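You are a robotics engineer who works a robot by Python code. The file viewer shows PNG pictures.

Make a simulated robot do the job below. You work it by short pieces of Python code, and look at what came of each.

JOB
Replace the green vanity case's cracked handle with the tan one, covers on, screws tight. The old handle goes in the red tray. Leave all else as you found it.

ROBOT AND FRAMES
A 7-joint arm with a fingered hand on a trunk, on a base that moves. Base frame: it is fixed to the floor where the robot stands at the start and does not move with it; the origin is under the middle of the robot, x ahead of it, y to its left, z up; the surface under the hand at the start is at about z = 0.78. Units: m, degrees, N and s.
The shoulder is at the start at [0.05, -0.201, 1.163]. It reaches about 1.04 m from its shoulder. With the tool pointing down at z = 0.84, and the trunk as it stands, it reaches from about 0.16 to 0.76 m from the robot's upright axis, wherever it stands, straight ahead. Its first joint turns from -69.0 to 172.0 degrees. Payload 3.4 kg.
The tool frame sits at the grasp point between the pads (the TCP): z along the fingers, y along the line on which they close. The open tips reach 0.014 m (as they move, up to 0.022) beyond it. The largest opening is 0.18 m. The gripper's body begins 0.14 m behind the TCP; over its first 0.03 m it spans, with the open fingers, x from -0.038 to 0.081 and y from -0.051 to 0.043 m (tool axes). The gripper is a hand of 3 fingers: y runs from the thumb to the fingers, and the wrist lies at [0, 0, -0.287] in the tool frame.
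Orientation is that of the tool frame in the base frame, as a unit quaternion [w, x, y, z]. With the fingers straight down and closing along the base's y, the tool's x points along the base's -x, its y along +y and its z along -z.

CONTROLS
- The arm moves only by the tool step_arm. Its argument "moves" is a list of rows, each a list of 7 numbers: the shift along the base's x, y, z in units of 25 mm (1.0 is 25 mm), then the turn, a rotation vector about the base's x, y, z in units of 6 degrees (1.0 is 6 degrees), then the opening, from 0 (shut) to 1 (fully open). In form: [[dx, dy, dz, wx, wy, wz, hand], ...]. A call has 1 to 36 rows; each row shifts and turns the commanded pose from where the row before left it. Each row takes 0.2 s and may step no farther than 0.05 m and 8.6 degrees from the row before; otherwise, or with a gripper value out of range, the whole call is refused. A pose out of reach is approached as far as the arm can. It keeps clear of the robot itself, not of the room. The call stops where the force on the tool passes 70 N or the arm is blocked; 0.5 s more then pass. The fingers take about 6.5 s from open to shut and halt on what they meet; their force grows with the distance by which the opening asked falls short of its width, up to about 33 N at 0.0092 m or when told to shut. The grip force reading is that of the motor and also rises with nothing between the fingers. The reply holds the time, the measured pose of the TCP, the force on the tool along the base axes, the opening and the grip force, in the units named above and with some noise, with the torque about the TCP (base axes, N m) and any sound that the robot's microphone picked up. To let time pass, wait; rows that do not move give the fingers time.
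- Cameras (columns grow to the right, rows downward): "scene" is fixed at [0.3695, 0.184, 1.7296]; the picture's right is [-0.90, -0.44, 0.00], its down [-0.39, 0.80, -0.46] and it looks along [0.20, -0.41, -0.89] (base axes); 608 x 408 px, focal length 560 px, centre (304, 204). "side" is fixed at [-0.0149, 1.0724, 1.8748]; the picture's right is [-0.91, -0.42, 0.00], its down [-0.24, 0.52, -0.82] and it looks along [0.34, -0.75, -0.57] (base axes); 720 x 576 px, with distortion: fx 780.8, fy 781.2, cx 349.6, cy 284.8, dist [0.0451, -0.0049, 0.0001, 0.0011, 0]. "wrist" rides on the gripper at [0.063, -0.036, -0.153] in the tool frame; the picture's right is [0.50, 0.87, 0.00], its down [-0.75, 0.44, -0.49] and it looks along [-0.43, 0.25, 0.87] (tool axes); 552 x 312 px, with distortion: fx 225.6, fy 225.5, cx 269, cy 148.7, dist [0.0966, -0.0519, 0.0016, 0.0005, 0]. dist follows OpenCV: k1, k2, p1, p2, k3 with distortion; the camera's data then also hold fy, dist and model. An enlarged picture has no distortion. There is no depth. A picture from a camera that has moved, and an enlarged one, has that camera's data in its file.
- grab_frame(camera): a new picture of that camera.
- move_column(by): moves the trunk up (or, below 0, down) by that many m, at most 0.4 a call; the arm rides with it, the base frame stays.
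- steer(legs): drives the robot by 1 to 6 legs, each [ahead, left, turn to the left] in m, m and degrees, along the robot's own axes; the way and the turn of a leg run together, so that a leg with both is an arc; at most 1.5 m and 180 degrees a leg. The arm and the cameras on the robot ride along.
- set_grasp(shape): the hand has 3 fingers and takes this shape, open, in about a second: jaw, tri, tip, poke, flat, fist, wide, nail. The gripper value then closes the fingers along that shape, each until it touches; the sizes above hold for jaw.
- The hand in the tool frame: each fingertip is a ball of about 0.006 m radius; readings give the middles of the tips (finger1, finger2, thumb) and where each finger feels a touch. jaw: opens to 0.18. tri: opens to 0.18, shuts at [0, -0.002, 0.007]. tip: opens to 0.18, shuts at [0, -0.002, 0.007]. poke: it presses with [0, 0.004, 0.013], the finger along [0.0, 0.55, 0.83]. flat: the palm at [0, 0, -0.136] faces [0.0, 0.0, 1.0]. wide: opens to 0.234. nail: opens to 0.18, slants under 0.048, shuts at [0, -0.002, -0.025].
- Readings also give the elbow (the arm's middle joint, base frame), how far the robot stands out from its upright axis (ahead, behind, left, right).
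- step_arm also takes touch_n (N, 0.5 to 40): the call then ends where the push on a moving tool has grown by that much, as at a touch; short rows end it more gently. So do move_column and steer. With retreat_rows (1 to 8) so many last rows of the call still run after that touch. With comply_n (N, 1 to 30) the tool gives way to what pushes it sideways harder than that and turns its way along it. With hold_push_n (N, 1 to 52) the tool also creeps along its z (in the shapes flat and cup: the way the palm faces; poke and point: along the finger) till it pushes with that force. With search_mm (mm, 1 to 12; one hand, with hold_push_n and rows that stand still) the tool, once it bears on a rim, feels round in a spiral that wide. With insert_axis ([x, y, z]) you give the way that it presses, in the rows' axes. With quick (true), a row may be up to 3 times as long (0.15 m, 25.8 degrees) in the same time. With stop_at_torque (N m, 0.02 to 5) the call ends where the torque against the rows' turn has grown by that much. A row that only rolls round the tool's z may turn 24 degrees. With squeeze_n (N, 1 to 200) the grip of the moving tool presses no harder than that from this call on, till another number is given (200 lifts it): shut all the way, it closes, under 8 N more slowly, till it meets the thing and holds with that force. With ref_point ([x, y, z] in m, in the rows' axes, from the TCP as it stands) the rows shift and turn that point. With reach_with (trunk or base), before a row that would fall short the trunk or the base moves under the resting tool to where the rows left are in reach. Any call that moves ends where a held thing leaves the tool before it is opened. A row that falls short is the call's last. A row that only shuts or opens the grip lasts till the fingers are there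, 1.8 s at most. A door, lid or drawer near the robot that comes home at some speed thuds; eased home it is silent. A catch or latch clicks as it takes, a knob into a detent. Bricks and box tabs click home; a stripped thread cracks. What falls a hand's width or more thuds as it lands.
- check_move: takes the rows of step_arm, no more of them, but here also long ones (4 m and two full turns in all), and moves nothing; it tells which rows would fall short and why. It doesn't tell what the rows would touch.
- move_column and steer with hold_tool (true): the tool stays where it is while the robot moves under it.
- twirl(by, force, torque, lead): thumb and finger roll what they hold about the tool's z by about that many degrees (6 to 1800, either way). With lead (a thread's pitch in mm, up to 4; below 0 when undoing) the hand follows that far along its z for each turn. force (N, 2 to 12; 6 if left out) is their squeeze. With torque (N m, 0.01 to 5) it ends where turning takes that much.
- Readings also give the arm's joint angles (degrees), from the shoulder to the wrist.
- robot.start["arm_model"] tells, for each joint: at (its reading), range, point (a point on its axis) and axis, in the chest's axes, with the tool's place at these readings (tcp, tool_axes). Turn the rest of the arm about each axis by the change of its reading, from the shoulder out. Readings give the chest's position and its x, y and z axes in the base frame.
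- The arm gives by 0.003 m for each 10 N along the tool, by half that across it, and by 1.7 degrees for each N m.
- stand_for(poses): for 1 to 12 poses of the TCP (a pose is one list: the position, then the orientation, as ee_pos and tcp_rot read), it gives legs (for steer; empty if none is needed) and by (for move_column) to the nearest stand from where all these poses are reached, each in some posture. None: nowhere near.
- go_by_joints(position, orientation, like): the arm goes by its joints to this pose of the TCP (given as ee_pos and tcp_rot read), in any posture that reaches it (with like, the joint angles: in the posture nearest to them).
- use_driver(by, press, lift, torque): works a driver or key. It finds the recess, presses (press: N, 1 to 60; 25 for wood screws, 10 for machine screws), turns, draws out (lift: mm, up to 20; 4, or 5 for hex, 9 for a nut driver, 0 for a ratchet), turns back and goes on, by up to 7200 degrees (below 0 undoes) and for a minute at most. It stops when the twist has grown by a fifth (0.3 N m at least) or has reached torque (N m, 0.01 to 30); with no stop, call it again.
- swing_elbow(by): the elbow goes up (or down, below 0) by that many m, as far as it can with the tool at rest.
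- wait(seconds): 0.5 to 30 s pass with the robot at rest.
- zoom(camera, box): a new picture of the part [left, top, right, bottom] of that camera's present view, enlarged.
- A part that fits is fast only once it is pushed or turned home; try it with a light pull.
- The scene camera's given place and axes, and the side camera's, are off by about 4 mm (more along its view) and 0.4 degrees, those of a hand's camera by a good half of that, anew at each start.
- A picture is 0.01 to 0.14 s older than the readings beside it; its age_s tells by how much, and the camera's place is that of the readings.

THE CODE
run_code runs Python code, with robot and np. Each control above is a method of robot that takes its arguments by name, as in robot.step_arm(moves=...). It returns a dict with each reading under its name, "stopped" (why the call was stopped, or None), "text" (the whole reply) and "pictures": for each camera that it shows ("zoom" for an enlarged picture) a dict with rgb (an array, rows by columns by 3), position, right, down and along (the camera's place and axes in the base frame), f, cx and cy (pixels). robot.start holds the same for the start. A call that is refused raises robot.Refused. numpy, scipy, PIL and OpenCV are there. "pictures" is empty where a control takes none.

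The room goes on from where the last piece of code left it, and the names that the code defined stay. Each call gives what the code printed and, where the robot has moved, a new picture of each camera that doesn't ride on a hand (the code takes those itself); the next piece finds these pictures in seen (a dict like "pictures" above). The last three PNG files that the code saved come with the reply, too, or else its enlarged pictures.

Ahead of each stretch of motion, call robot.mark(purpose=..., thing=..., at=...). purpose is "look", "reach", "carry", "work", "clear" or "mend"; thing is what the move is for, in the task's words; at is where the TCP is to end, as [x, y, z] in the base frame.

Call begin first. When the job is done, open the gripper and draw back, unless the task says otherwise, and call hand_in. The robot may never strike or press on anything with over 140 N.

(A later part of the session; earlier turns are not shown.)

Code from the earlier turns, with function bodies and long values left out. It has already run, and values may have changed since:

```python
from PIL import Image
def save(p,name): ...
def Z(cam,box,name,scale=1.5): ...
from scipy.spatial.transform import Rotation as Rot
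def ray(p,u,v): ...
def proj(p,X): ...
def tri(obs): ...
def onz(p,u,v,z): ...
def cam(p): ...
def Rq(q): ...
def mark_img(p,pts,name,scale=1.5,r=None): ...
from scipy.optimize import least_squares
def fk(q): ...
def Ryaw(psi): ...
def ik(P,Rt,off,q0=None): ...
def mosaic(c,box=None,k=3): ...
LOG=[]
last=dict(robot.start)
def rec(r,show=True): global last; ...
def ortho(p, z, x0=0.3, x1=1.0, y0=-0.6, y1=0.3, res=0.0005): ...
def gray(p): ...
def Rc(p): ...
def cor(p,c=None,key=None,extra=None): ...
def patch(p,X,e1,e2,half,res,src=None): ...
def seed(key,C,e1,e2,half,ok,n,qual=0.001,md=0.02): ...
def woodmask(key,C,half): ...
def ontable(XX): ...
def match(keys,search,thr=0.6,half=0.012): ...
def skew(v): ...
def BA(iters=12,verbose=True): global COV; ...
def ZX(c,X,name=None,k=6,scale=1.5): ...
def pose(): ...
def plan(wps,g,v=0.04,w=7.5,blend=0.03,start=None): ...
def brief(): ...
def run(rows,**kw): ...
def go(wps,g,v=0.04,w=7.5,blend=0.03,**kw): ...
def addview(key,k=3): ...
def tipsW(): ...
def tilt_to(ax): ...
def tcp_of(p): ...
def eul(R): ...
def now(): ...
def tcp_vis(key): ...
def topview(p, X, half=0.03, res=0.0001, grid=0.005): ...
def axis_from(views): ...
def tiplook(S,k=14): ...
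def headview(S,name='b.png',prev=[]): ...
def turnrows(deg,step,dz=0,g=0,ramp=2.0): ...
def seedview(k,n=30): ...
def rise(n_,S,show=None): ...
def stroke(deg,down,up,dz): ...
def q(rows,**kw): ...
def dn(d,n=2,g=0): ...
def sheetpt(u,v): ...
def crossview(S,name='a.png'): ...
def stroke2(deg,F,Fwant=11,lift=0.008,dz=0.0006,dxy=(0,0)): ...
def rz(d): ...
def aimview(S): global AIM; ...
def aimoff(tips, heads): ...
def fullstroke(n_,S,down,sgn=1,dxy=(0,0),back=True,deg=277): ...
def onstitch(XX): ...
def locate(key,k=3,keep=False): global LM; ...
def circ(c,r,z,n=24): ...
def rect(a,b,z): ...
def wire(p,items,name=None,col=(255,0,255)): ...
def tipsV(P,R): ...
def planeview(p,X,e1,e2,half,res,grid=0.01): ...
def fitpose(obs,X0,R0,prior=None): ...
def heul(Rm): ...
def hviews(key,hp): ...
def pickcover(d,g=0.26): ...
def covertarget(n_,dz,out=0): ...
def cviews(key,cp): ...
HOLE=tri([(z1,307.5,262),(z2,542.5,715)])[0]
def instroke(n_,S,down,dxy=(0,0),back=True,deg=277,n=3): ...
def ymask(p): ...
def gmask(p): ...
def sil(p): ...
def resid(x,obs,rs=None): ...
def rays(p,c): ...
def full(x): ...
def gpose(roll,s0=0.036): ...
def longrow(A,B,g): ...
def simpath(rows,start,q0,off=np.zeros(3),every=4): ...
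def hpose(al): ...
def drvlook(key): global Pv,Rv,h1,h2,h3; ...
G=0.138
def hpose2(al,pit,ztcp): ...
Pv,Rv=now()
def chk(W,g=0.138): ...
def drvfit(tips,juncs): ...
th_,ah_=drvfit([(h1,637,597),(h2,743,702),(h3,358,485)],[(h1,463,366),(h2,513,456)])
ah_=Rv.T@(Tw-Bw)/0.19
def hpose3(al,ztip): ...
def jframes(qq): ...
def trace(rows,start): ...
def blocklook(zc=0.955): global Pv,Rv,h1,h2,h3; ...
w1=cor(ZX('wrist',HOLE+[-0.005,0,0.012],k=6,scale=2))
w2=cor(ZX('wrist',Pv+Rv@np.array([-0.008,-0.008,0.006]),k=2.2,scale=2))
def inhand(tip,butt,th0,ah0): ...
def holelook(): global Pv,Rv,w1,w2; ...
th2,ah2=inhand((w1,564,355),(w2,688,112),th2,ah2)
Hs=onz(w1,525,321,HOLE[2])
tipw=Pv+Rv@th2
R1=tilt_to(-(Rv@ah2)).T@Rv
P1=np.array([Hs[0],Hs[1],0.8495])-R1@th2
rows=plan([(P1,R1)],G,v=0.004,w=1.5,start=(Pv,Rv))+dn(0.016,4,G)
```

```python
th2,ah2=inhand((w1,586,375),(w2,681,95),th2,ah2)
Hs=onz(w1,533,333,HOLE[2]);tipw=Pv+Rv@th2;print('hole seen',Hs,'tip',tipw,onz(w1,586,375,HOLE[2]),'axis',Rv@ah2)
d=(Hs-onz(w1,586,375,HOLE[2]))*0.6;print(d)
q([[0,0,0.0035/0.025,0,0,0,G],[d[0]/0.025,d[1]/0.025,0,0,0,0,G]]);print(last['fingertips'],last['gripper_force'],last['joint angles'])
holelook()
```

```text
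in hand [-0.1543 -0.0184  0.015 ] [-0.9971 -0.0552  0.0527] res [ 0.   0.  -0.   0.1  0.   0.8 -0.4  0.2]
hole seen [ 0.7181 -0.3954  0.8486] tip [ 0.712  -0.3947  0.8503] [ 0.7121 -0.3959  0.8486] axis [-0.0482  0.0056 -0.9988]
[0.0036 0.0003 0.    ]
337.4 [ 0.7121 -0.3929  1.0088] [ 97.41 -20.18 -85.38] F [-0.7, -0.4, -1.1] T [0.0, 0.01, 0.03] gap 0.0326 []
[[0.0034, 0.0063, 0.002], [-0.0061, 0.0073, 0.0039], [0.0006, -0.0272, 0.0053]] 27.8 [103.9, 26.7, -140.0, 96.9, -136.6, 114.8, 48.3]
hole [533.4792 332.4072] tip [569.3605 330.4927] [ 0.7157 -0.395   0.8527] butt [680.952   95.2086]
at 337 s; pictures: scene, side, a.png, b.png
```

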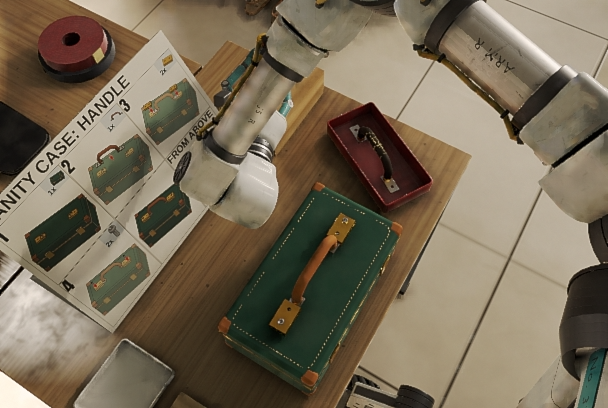

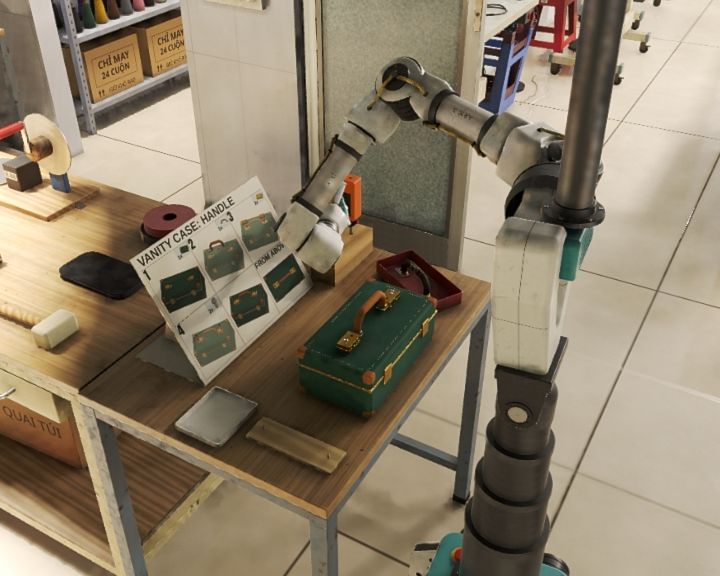

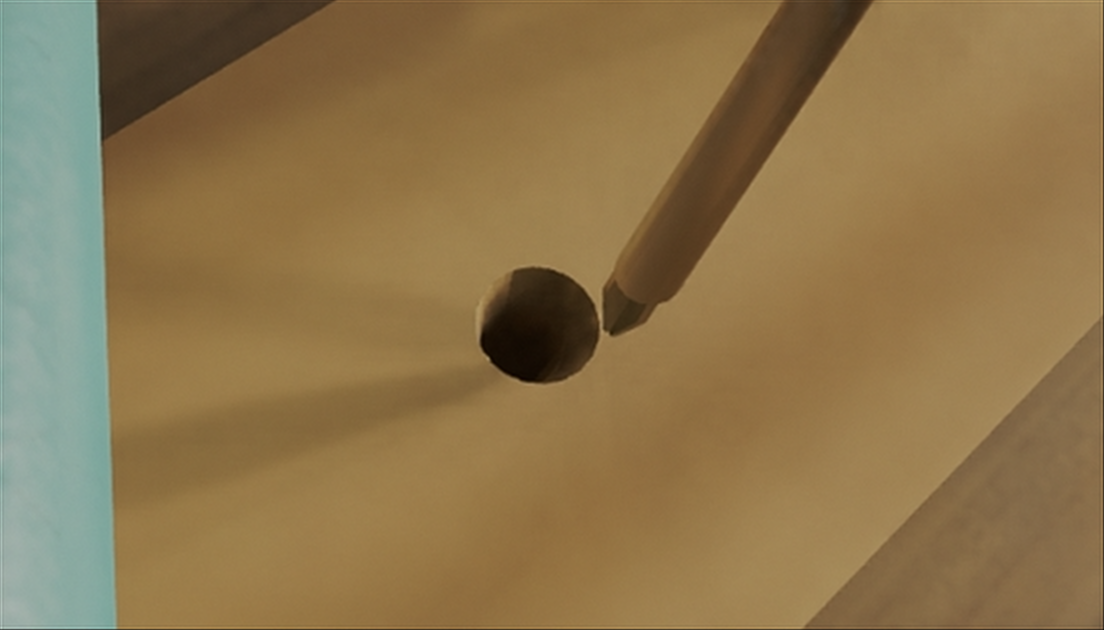

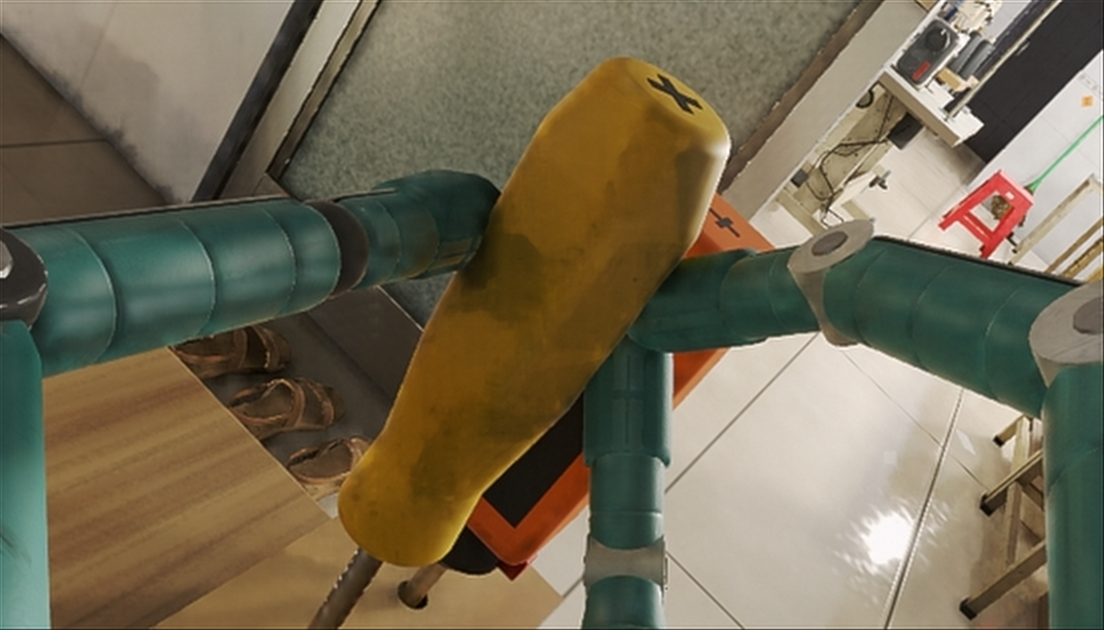

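```python
thp=th2.copy()
th2,ah2=inhand((w1,610,332),(w2,676,93),th2,ah2)
Hs=onz(w1,538,325,HOLE[2]);tipw=onz(w1,610,332,HOLE[2]+0.003);print('hole seen',Hs,'tip',tipw,'axis',Rv@ah2)
d=Hs-tipw;d[2]=0;d*=1+0.0008/np.linalg.norm(d);print(d)
r=q([[d[0]/0.05,d[1]/0.05,0,0,0,0,G]]*2+dn(0.016,4,G),touch_n=4);print(last['fingertips'],last['gripper_force'],last['joint angles'])
holelook()
```

```text
in hand [-0.1545 -0.0151  0.0164] [-0.9976 -0.0333  0.0615] res [ 0.   0.   0.  -0.  -0.  -0.  -0.1  0. ]
hole seen [ 0.7183 -0.3962  0.8486] tip [ 0.7131 -0.3983  0.8516] axis [-0.0687 -0.0104 -0.9976]
[0.0059 0.0024 0.    ]
339.3 [ 0.7168 -0.3899  0.9937] [ 97.34 -20.29 -85.38] F [0.0, -0.9, -1.6] T [0.01, 0.04, -0.03] gap 0.0326 []
[[0.0034, 0.0063, 0.002], [-0.0061, 0.0073, 0.0039], [0.0006, -0.0272, 0.0053]] 27.4 [101.7, 25.7, -139.8, 94.3, -137.2, 114.0, 48.7]
hole [535.571  326.8197] tip [471.5768 404.9255] [ 0.7181 -0.3943  0.8377] butt [676.0147  92.9975]
at 339 s; pictures: scene, side, a.png, b.png
```

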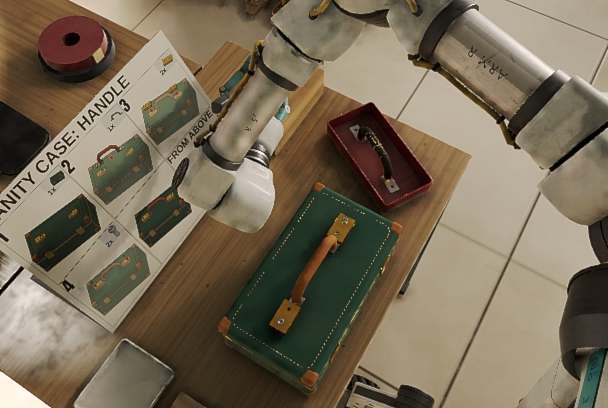

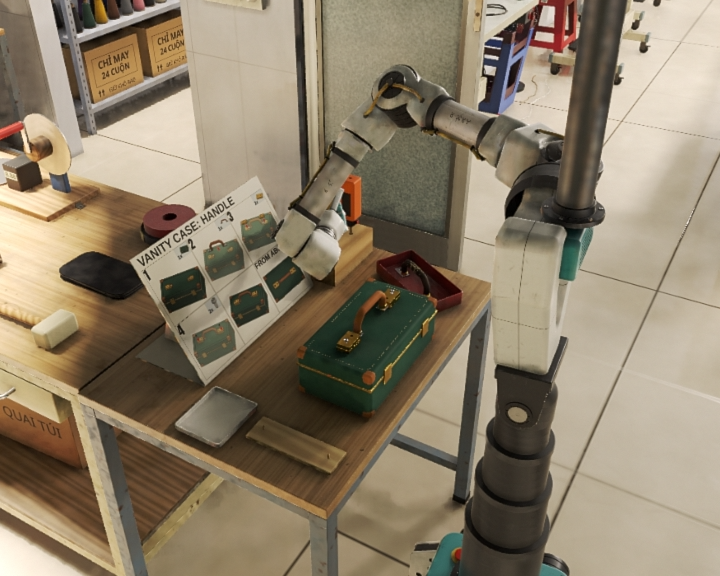

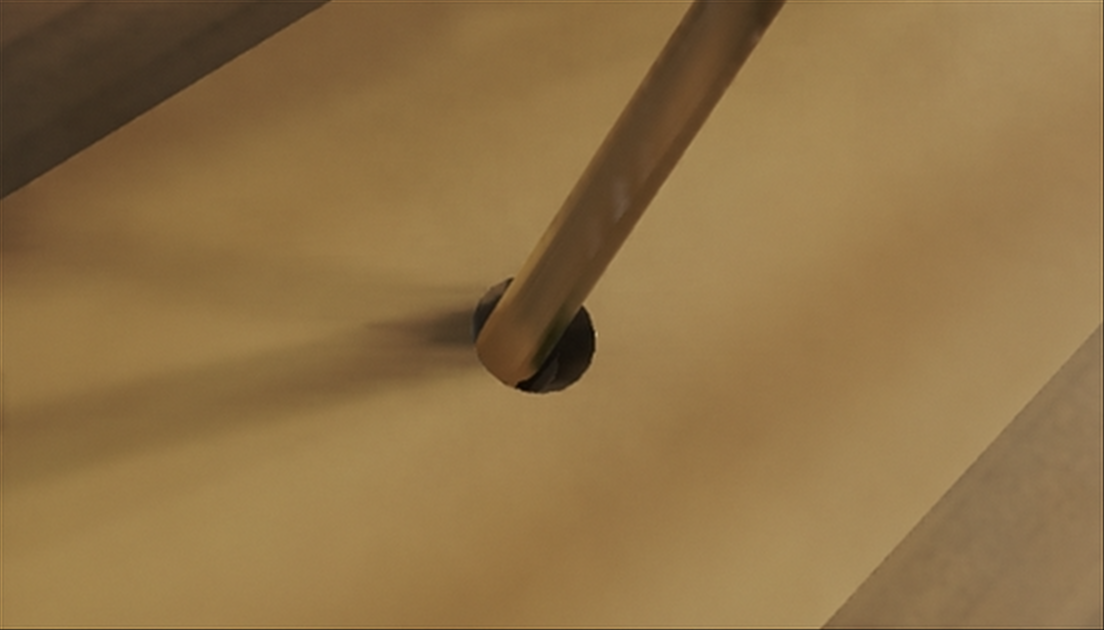

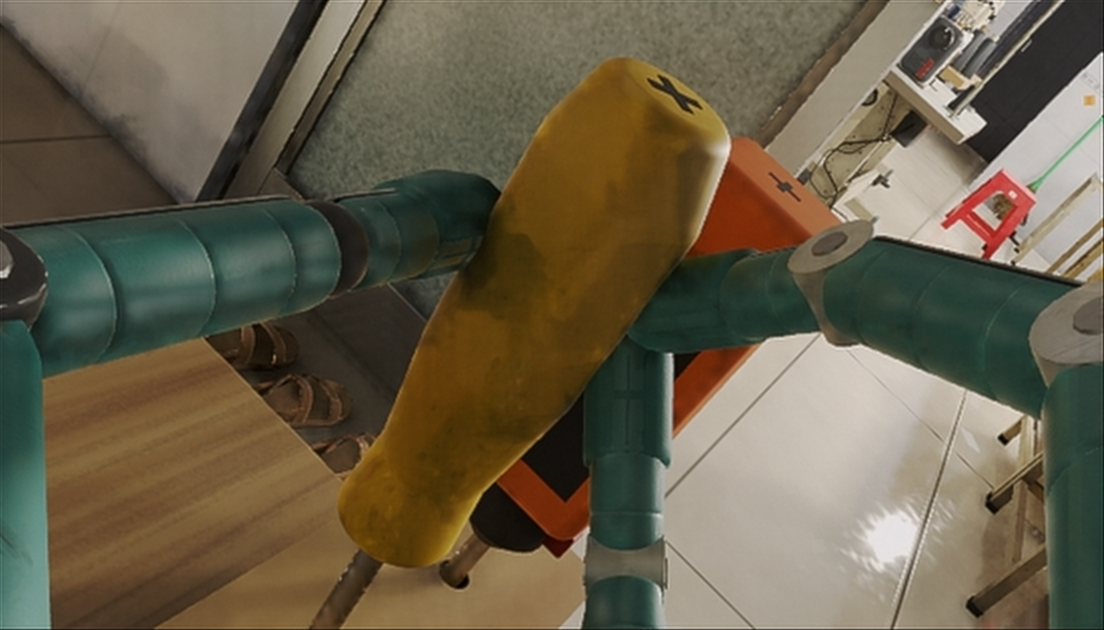

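```python
Hs=onz(w1,534,335,HOLE[2]);print(Hs)
R1=tilt_to(-(Rv@ah2)).T@Rv
P1=np.array([Hs[0],Hs[1],0.830])-R1@th2
rows=plan([(P1,R1),(P1-[0,0,0.044],None)],G,v=0.006,w=1.6,blend=0.006,start=(Pv,Rv))
t=robot.check_move(moves=rows)['text'];print(t[:150])
if t.startswith('every'):
    r=q(rows,touch_n=5);print(last['fingertips'],last['gripper_force'],last['joint angles'])
holelook()
```

```text
[ 0.7179 -0.3955  0.8486]
every row is in reach
fingertips at the last pose, as now bent (base frame): [[0.701, -0.397, 0.944], [0.701, -0.399, 0.935], [0.734, -0.389, 0.94]]
342.3 [ 0.706  -0.3934  0.9413] [ 93.23 -20.62 -86.41] F [-0.3, -0.3, 0.2] T [-0.02, 0.0, -0.03] gap 0.0328 []
[[0.0034, 0.0063, 0.002], [-0.0061, 0.0073, 0.0039], [0.0006, -0.0272, 0.0053]] 27.5 [94.5, 24.6, -139.6, 90.6, -140.0, 114.3, 55.9]
hole [531.5554 343.713 ] tip [256.6241 767.1713] [ 0.7178 -0.3967  0.7858] butt [676.0147  92.9975]
at 342 s; pictures: scene, side, a.png, b.png
```

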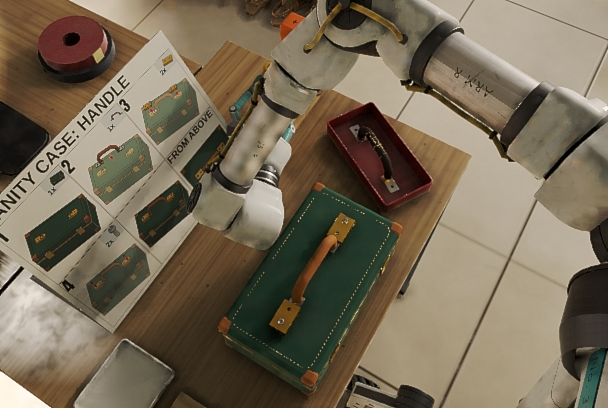

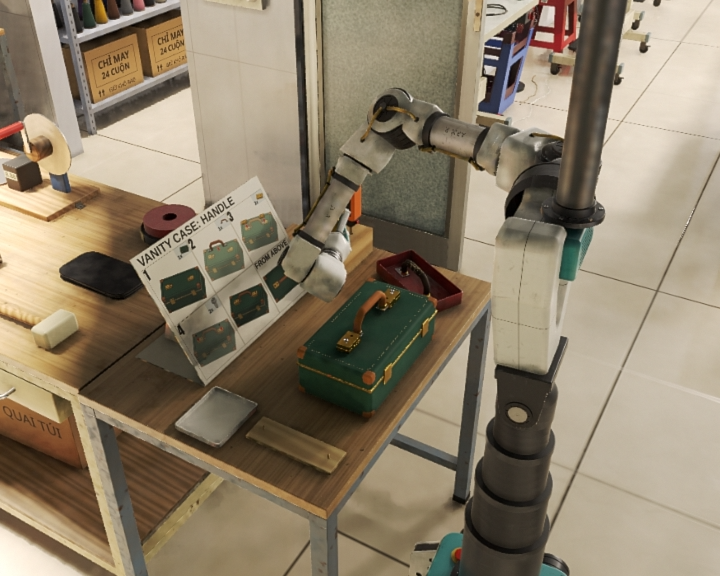

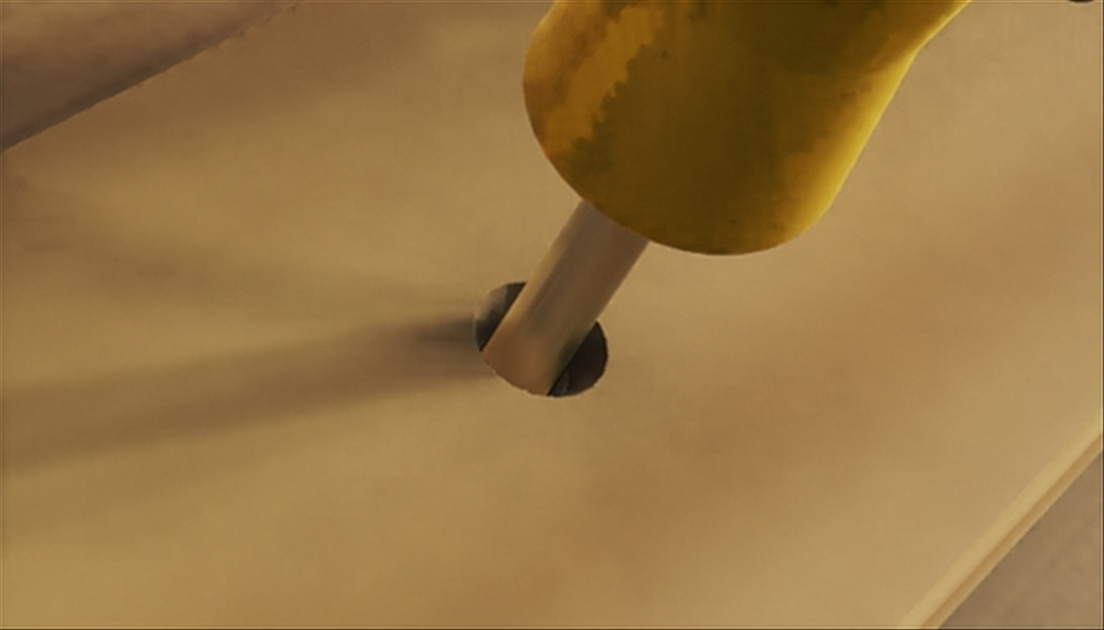

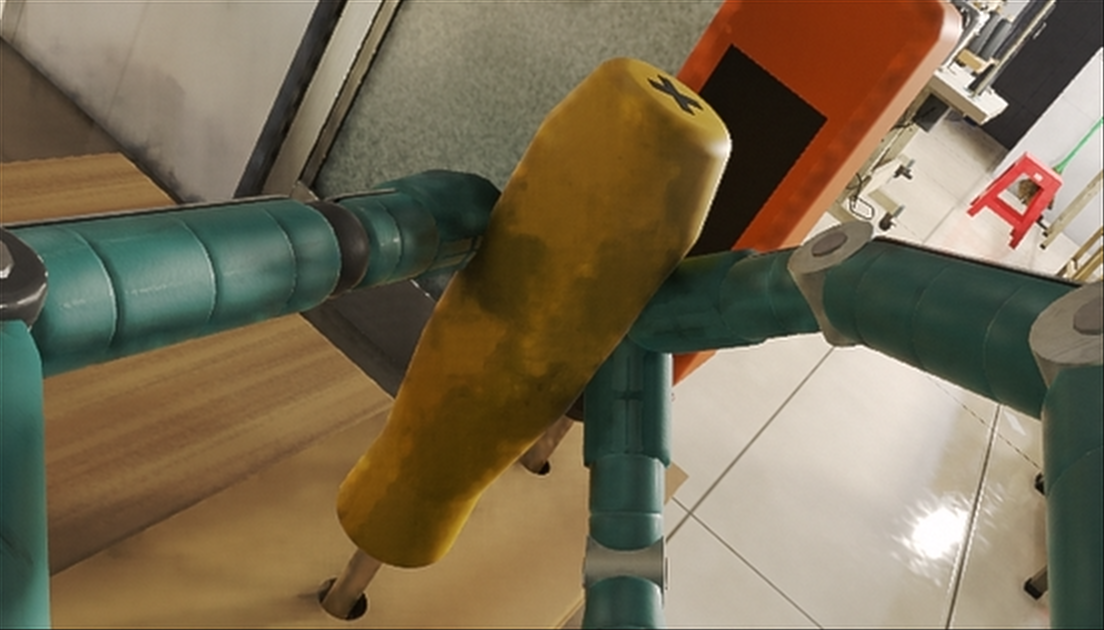

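```python
for l in LOG:
    t=l.get('time_s')
    if t and (24<t<150 or 272<t<283) and 'fingertips' in l:
        f=np.array(l['fingertips']);print(t,l['ee_pos'][1:],'Fz',l['contact_force'][2],'Tz',l['torque'][2],'J7',round(l['joint angles'][6]),'ang',(np.degrees(np.arctan2(f[:,1],f[:,0]))-[30,150,-90]).round().astype(int),'r',(np.hypot(f[:,0],f[:,1])*1000).round().astype(int),(l['stopped'] or '')[:40])
```

```text
24.2 [-0.2039, 1.0554] Fz 7.6 Tz 0.01 J7 -133 ang [-2  1  1] r [17 16 16] 
26.5 [-0.2082, 1.0561] Fz 8.5 Tz -0.01 J7 -132 ang [-2  4  1] r [17 16 16] 
30.2 [-0.2087, 1.0596] Fz -0.4 Tz -0.02 J7 140 ang [-1  4  1] r [17 16 17] 
36.9 [-0.2064, 1.0625] Fz -0.9 Tz 0.01 J7 140 ang [1 4 1] r [17 16 17] 
43.6 [-0.2082, 1.0609] Fz -0.6 Tz -0.01 J7 140 ang [1 0 1] r [17 16 16] 
50.3 [-0.208, 1.0602] Fz -1.5 Tz 0.01 J7 139 ang [1 0 1] r [17 16 16] 
54.4 [-0.2065, 1.0581] Fz 5.0 Tz -0.02 J7 -144 ang [1 0 1] r [17 16 16] 
58.1 [-0.2086, 1.0614] Fz -1.0 Tz 0.02 J7 140 ang [1 0 1] r [17 16 16] 
62.2 [-0.2068, 1.0575] Fz 7.9 Tz 0.02 J7 -144 ang [1 0 1] r [17 16 16] 
69.3 [-0.2074, 1.0595] Fz 14.1 Tz -0.01 J7 -144 ang [1 0 1] r [17 16 16] 
76.4 [-0.2072, 1.0599] Fz 12.8 Tz 0.03 J7 -144 ang [1 0 1] r [17 16 16] 
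80.3 [-0.2075, 1.0642] Fz -0.7 Tz 0.01 J7 140 ang [1 0 1] r [17 16 16] 
81.4 [-0.2099, 1.0648] Fz -0.3 Tz 0.0 J7 140 ang [1 0 1] r [17 16 16] 
85.7 [-0.2073, 1.0579] Fz 6.2 Tz -0.03 J7 -129 ang [1 0 1] r [17 16 16] 
90.8 [-0.0119, 1.0613] Fz -0.9 Tz 0.01 J7 86 ang [1 0 1] r [17 16 16] 
92.7 [-0.0134, 1.0554] Fz 3.3 Tz 0.01 J7 86 ang [1 0 1] r [17 16 16] 
93.6 [-0.0156, 1.055] Fz 4.9 Tz 0.02 J7 82 ang [1 0 1] r [17 16 16] 
94.5 [-0.0155, 1.0551] Fz 6.2 Tz -0.08 J7 77 ang [1 0 1] r [17 16 16] 
95.4 [-0.0138, 1.0549] Fz 5.0 Tz -0.01 J7 73 ang [1 0 1] r [17 16 16] 
97.1 [-0.0124, 1.0539] Fz 14.7 Tz 0.02 J7 86 ang [2 0 1] r [17 16 16] 
98.0 [-0.0125, 1.0539] Fz 14.6 Tz -0.03 J7 80 ang [2 0 1] r [17 16 16] 
98.9 [-0.0141, 1.0548] Fz 13.8 Tz 0.02 J7 73 ang [0 0 1] r [18 16 16] 
102.0 [-0.0122, 1.0556] Fz 14.6 Tz -0.05 J7 -140 ang [-1  0  1] r [16 16 16] 
105.9 [-0.014, 1.0585] Fz -1.0 Tz -0.01 J7 134 ang [-1  0  1] r [16 16 16] 
110.0 [-0.0114, 1.0568] Fz 11.2 Tz -0.02 J7 -140 ang [-1  0  1] r [16 16 16] 
114.0 [-0.0127, 1.0586] Fz -1.6 Tz 0.02 J7 134 ang [-1  0  1] r [16 16 16] 
118.1 [-0.0119, 1.0556] Fz 13.6 Tz 0.01 J7 -140 ang [-1  0  1] r [16 16 16] 
122.0 [-0.013, 1.0603] Fz -1.0 Tz 0.0 J7 133 ang [-1  0  1] r [17 16 16] 
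126.1 [-0.0114, 1.0564] Fz 11.6 Tz -0.04 J7 -140 ang [-2  0  1] r [16 16 16] 
130.0 [-0.0133, 1.0602] Fz -1.4 Tz 0.0 J7 133 ang [-2  0  1] r [16 16 16] 
134.1 [-0.0129, 1.0575] Fz 14.2 Tz -0.01 J7 -140 ang [-2  0  1] r [16 16 16] 
138.2 [-0.0132, 1.0616] Fz -0.5 Tz 0.0 J7 133 ang [-2  0  1] r [16 16 16] 
142.5 [-0.0122, 1.0576] Fz 11.1 Tz -0.05 J7 -158 ang [-2  0  1] r [16 16 16] 
145.6 [-0.0127, 1.0619] Fz -0.6 Tz -0.02 J7 26 ang [-2  0  1] r [16 16 16] 
148.9 [-0.0122, 1.0585] Fz 8.9 Tz -0.03 J7 -152 ang [-2  0  1] r [16 16 16] 
272.4 [-0.2082, 1.071] Fz -0.4 Tz -0.02 J7 -119 ang [ 3 -5 -3] r [18 17 13] 
273.6 [-0.2084, 1.0654] Fz -0.2 Tz -0.01 J7 -119 ang [ 3 -4 -1] r [18 17 13] 
274.8 [-0.2088, 1.0593] Fz 3.9 Tz 0.0 J7 -119 ang [ 3 -4 -1] r [18 17 13] 
278.4 [-0.2083, 1.0588] Fz 7.8 Tz 0.0 J7 157 ang [ 3 -4 -1] r [18 17 13] 
282.3 [-0.2082, 1.0629] Fz 0.2 Tz -0.04 J7 -119 ang [-115 -145  179] r [12 17  5] stopped in row 16: the held thing left t
at 342 s; pictures: none, as the robot has not moved
```

```python
EC=np.array([0.7103,-0.4791,1.005])
def fingerpts(g):
    r=g*0.09+0.0065;prof=np.array([[r,0.007],[r+0.022,-0.016],[0.052+0.55*r,-0.07],[0.03,-0.15]])
    t=np.linspace(0,3,31);rr=np.interp(t,range(4),prof[:,0]);zz=np.interp(t,range(4),prof[:,1])
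    return np.vstack([np.c_[rr*np.cos(a),rr*np.sin(a),zz] for a in np.radians([30,150,-90])])
def cyl_d(X,C,top,rad):
    dr=np.hypot(X[:,0]-C[0],X[:,1]-C[1])-rad;dz=X[:,2]-top
    return np.where((dr>0)&(dz>0),np.hypot(dr,dz),np.maximum(dr,dz)).min()
def clearance(rows,start):
    out=[]
    for (P,R),rw in zip(trace(rows,start),rows):
        X=P+fingerpts(rw[6])@R.T;out.append((cyl_d(X,HOLE,0.975,0.016)-0.008,cyl_d(X,EC,1.005,0.027)-0.008))
    return (np.array(out).T*1000).round()
Pv,Rv=now();RE=Ryaw(84.5)
def mid(Ra,Rb,t): return Rot.from_rotvec(Rot.from_matrix(Rb@Ra.T).as_rotvec()*t).as_matrix()@Ra
rows=plan([(Pv-Rv[:,2]*0.025+[0.002,0,0.03],mid(Rv,RE,0.05)),(np.array([0.705,-0.39,1.05]),mid(Rv,RE,0.55)),(EC+[0,0,0.04],RE)],0.42,v=0.03,blend=0.03,start=(Pv,Rv))
print(len(rows));print(clearance(rows,(Pv,Rv)));print(robot.check_move(moves=rows+dn(0.115,4,0.42))['text'][:200])
```

```text
15
[[10. 14. 15. 19. 20. 21. 27. 33. 39. 43. 45. 49. 55. 61. 64.]
 [44. 54. 54. 52. 51. 52. 53. 53. 51. 47. 41. 36. 31. 29. 29.]]
every row is in reach
fingertips at the last pose, as now bent (base frame): [[0.703, -0.481, 0.928], [0.704, -0.472, 0.926], [0.737, -0.481, 0.924]]
at 342 s; pictures: scene, side
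```

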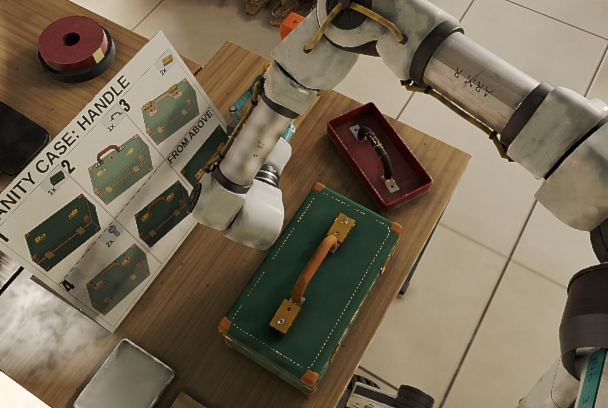

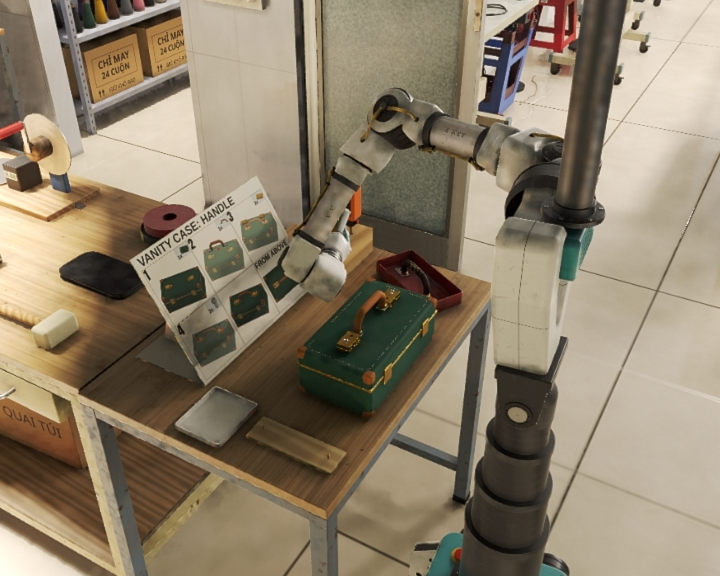

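```python
robot.mark(purpose="clear",thing="yellow screwdriver",at=[0.705,-0.39,1.05])
q([[0,0,0,0,0,0,0.38]]);print(last['fingertips'],last.get('touch'))
e0=cor(ZX('wrist',EC-[0,0,0.08],k=1.6,scale=2))
if last['finger_gap']>0.055:
    robot.mark(purpose="reach",thing="electric screwdriver",at=[0.7103,-0.4791,0.93])
    q(rows);print(last['fingertips'],last['joint angles'])
C1=EC-[0,-0.02,0.07]
h1=cor(ZX('scene',C1,k=3.6,scale=1.5));h2=cor(ZX('side',C1,k=6,scale=1.4));h3=cor(ZX('wrist',C1,k=1.6,scale=2))
for n,d in (('a',h1),('b',h2),('c',h3)): Image.fromarray(d['rgb']).save(n+'.png')
```

```text
344.0 [ 0.7059 -0.3934  0.9411] [ 93.26 -20.62 -86.38] F [0.6, 0.2, -0.2] T [0.01, -0.01, -0.02] gap 0.068 ['mean force: [-0.09, -0.02, 0.06]']
[[0.0347, 0.02, 0.0075], [-0.0344, 0.0206, 0.0075], [-0.0006, -0.0393, 0.0065]] None
347.6 [ 0.7108 -0.4793  1.0456] [84.34  0.01  0.02] F [0.4, 0.0, -0.2] T [0.01, -0.03, 0.02] gap 0.0757 []
[[0.0379, 0.0223, 0.0065], [-0.0376, 0.0225, 0.0079], [-0.0001, -0.0441, 0.0068]] [111.5, 63.5, -110.9, 62.5, -81.1, 91.4, 3.3]
at 348 s; pictures: scene, side, a.png, b.png, c.png
```

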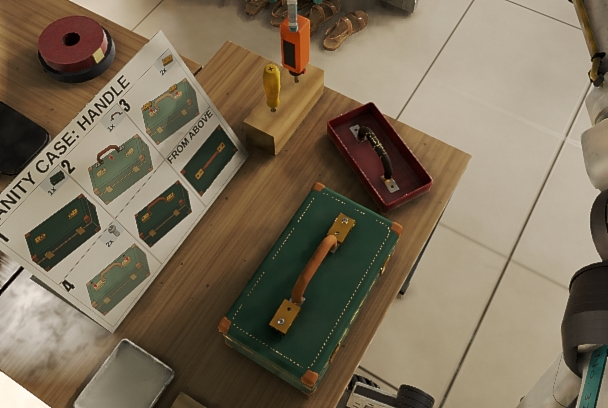

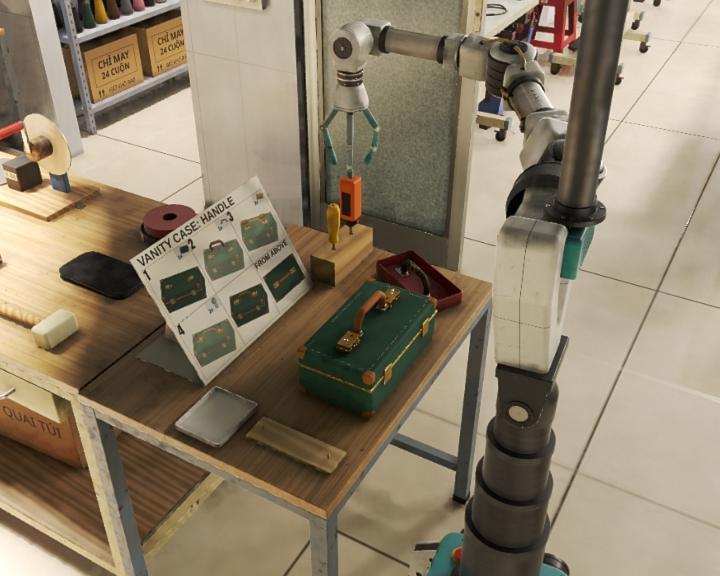

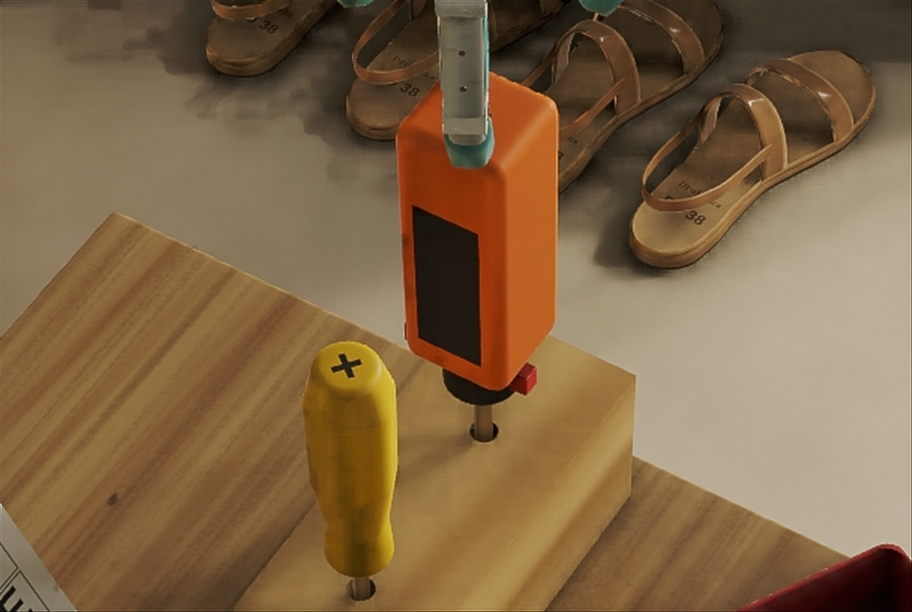

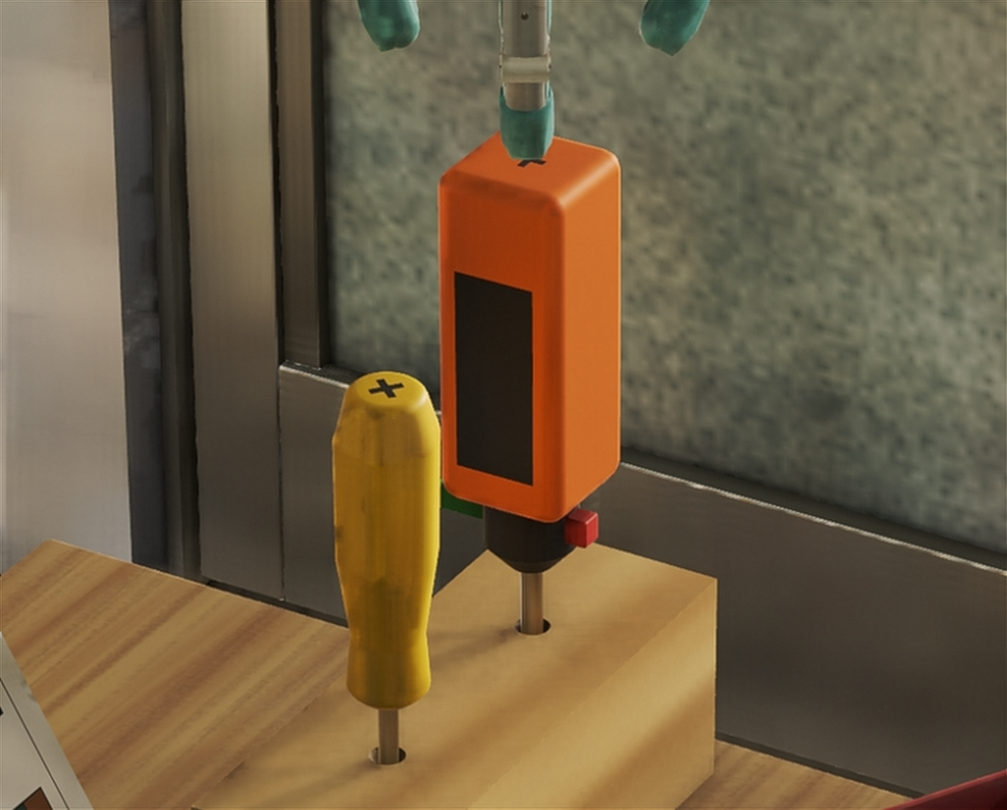

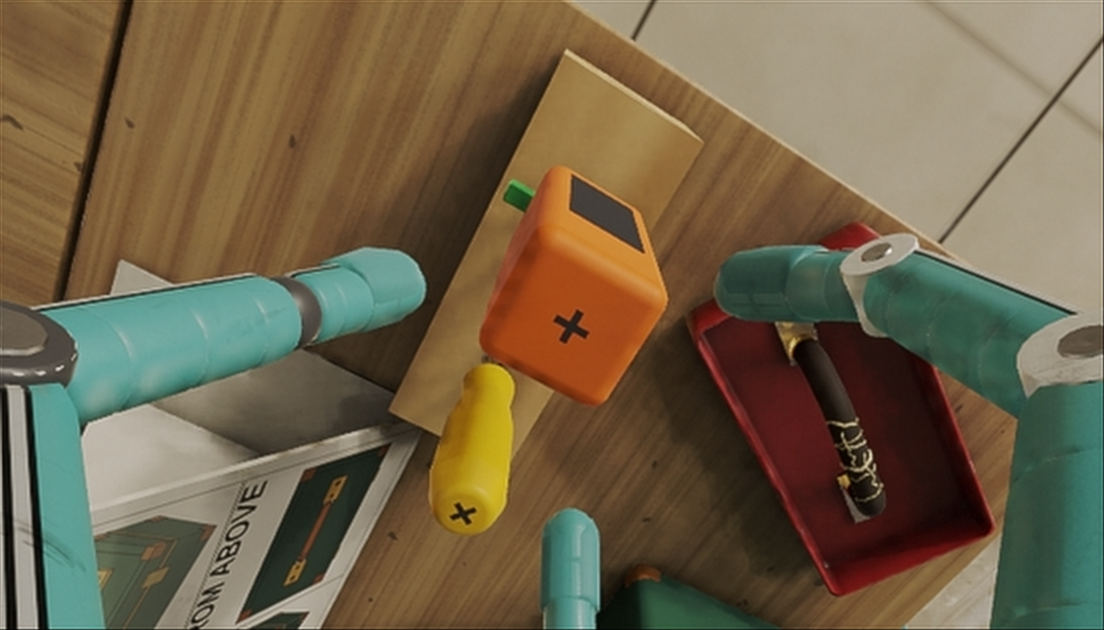

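```python
Pv,Rv=locate('w45');print(now()[0])
C1=EC-[0,0,0.075]
h1=cor(ZX('scene',C1,k=5,scale=1.5));h2=cor(ZX('side',C1,k=8,scale=1.4));h3=cor(ZX('wrist',C1+[0,0,0.03],k=3.5,scale=2),key='w45')
EREF=(h1,h2,h3)
def ebox(wx=0.02,wy=0.021,h=0.12):
    c=np.array([[wx,wy],[-wx,wy],[-wx,-wy],[wx,-wy],[wx,wy]])
    return [np.c_[c,np.zeros(5)],np.c_[c,-h*np.ones(5)]]+[np.array([[*p,0],[*p,-h]]) for p in c[:4]]+[np.array([[0,0,0],[0,0,-0.157]])]
for n,d in (('a',h1),('b',h2),('c',h3)): wire(d,[(ebox(),EC,rz(-5.5))],n+'.png')
```

```text
w45 n 134 med px 0.04 vis [ 0.7117 -0.4793  1.0449] [84.26  0.07  0.11] corr [-0.9 -1.1  0.5 -1.5 -0.3  1.2]
[ 0.7108 -0.4793  1.0456]
at 348 s; pictures: a.png, b.png, c.png
```

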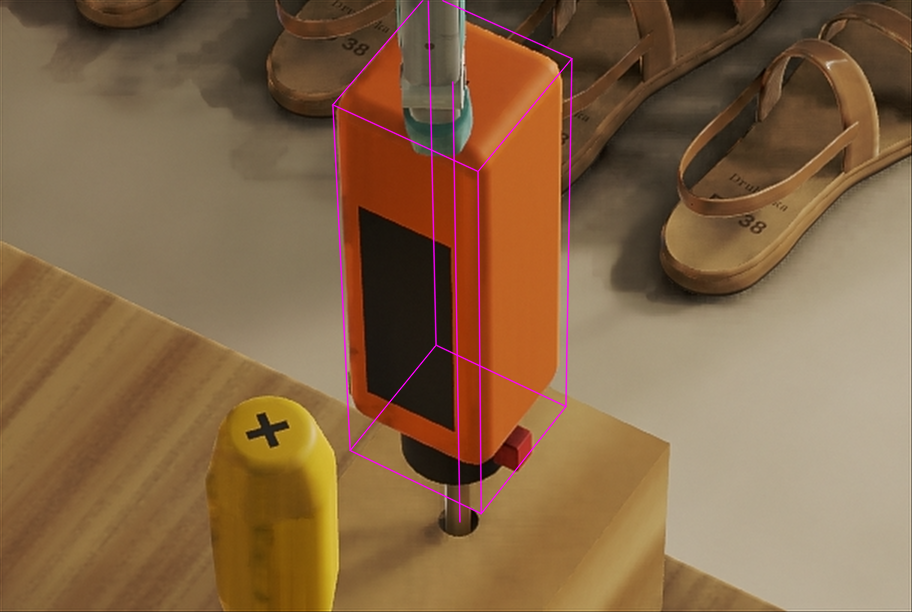

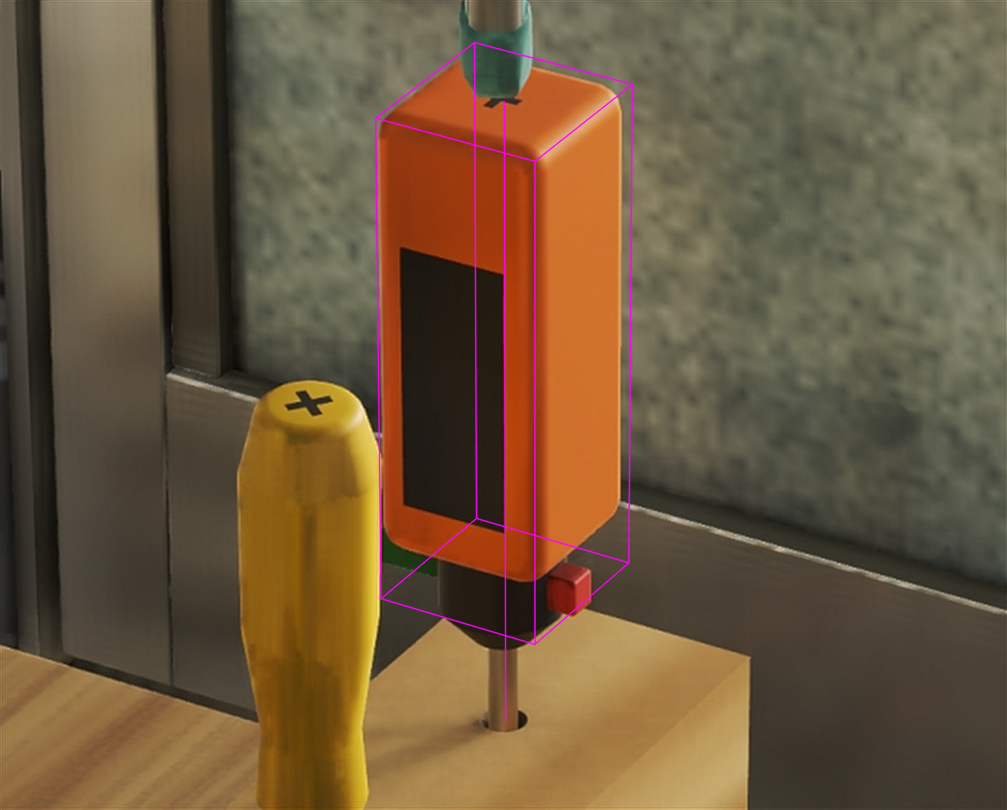

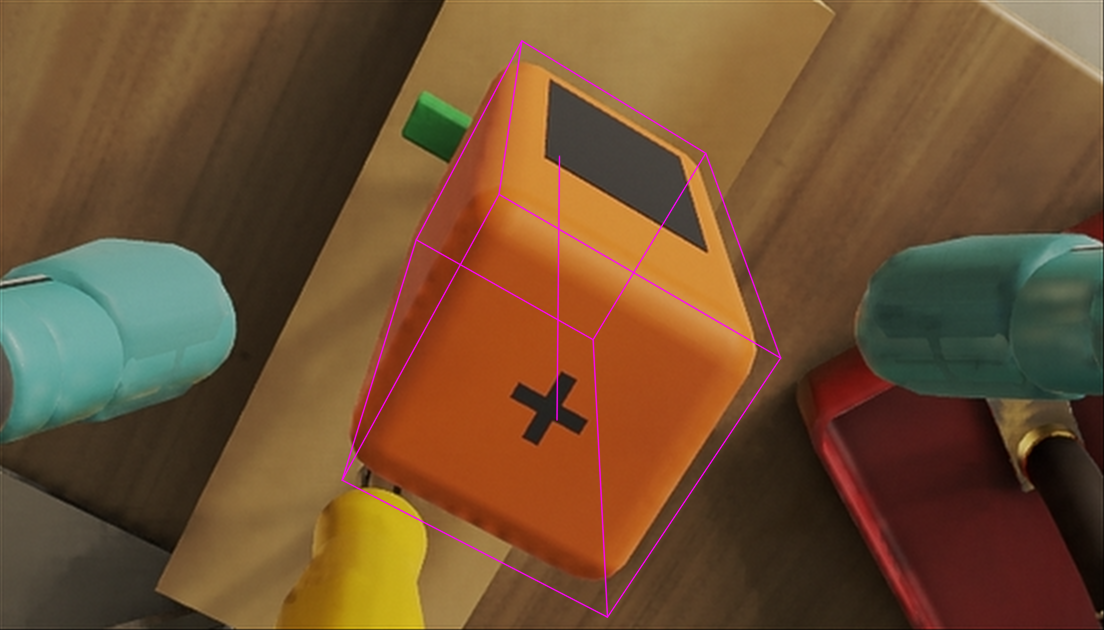

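```python
ET,e=tri([(h2,502,101),(h3,549,409)]);print('top',ET,e)
EH,e=tri([(h1,458,521),(h2,504.5,720)]);print('hole',EH,e,onz(h1,458,521,HOLE[2]),onz(h2,504.5,720,HOLE[2]))
EH=(onz(h1,458,521,HOLE[2])+onz(h2,504.5,720,HOLE[2]))/2
Ry=rz(-5.5)
def onplane(p,u,v,X0,n):
    o,d=ray(p,u,v);return o+d*((X0-o)@n)/(d@n)
for hw in (0.02,0.021):
    print(hw)
    for p,pts,sg in ((h1,[(359,207),(452,248),(455,432),(367,388)],1),(h2,[(400,247),(503,274),(504,533),(404,505)],1),(h3,[(550,80),(679,154),(708,252),(545,157)],-1)):
        print([(Ry.T@(onplane(p,u,v,ET+sg*hw*Ry[:,1],Ry[:,1])-ET)*1000).round(1).tolist() for u,v in pts])
print('red end',Ry.T@(onplane(h2,583,592,ET,Ry[:,1])-ET),'green',Ry.T@(onz(h3,410,117,0.897)-ET))
```

```text
top [ 0.7114 -0.4799  1.0043] [0.0003 0.0003]
hole [ 0.7104 -0.4788  0.8485] [0.0001 0.0001] [ 0.7105 -0.4787  0.8486] [ 0.7103 -0.4787  0.8486]
0.02
[[13.7, 20.0, -31.2], [-12.7, 20.0, -30.4], [-12.7, 20.0, -95.3], [13.7, 20.0, -94.5]]
[[13.8, 20.0, -30.2], [-12.3, 20.0, -29.9], [-12.4, 20.0, -94.4], [13.5, 20.0, -94.7]]
[[12.4, -20.0, -98.4], [-14.3, -20.0, -102.8], [-14.2, -20.0, -36.6], [12.7, -20.0, -35.5]]
0.021
[[13.0, 21.0, -29.9], [-13.3, 21.0, -29.2], [-13.3, 21.0, -93.9], [13.0, 21.0, -93.2]]
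[[13.2, 21.0, -29.6], [-12.9, 21.0, -29.2], [-13.0, 21.0, -93.7], [12.8, 21.0, -94.0]]
[[12.9, -21.0, -91.5], [-13.1, -21.0, -95.8], [-13.1, -21.0, -31.2], [13.2, -21.0, -30.1]]
red end [-0.0211  0.     -0.1169] green [ 0.0304 -0.0006 -0.1073]
at 348 s; pictures: none, as the robot has not moved
```

```python
def eaxis(z): return EH+(ET-EH)*(z-EH[2])/(ET[2]-EH[2])
PE=eaxis(0.936)+Ry[:,0]*0.001
rows=plan([(PE,RE)],lambda p:0.42 if p[2]>0.975 else 0.33,v=0.022,start=(Pv,Rv))
q(rows);print(last['fingertips'],last.get('touch'))
Pv,Rv=locate('w46');print('err',Pv-PE)
def elook(C=None):
    global h1,h2,h3
    P,R=now();C1=P-[0,0,0.03] if C is None else C
    h1=cor(ZX('scene',C1,k=3.6,scale=1.5));h2=cor(ZX('side',C1,k=6,scale=1.4));h3=cor(ZX('wrist',C1,k=1.6,scale=2))
    for n,d in (('a',h1),('b',h2),('c',h3)): Image.fromarray(d['rgb']).save(n+'.png')
d=PE-Pv;d[2]=0
if np.linalg.norm(d)<0.004 and not last.get('touch'):
    rows=[[0,0,0,0,0,0,0]]*2
    if np.linalg.norm(d)>0.0007: rows=[[d[0]/0.025,d[1]/0.025,0,0,0,0,0.31]]+rows
    q(rows,squeeze_n=200);print(last['fingertips'],last['gripper_force'],last.get('touch'))
elook()
```

```text
349.6 [ 0.7119 -0.4787  0.9337] [84.64  0.13  0.11] F [-0.3, 0.8, 0.0] T [0.02, 0.03, 0.01] gap 0.0587 []
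[[0.0315, 0.0185, 0.0073], [-0.0309, 0.0182, 0.0084], [0.0002, -0.0361, 0.0074]] None
w46 n 63 med px 0.05 vis [ 0.7119 -0.4788  0.934 ] [84.68  0.16  0.11] corr [-0.  -0.  -0.4 -0.2  0.6 -0.3]
err [-0.0001  0.0006 -0.002 ]
351.8 [ 0.7114 -0.4801  0.9332] [84.7   0.31  0.09] F [1.0, 2.2, -1.8] T [0.02, 0.03, -0.01] gap 0.0405 ['mean force: [0.38, 0.02, 0.04]']
[[0.0246, 0.0142, 0.0069], [-0.0227, 0.0141, 0.0075], [0.0002, -0.0202, 0.0047]] 32.8 [[0.0212, 0.014, 0.0071], [-0.0198, 0.0124, 0.0073], [0.0004, -0.0171, 0.0044]]
at 352 s; pictures: scene, side, a.png, b.png, c.png
```

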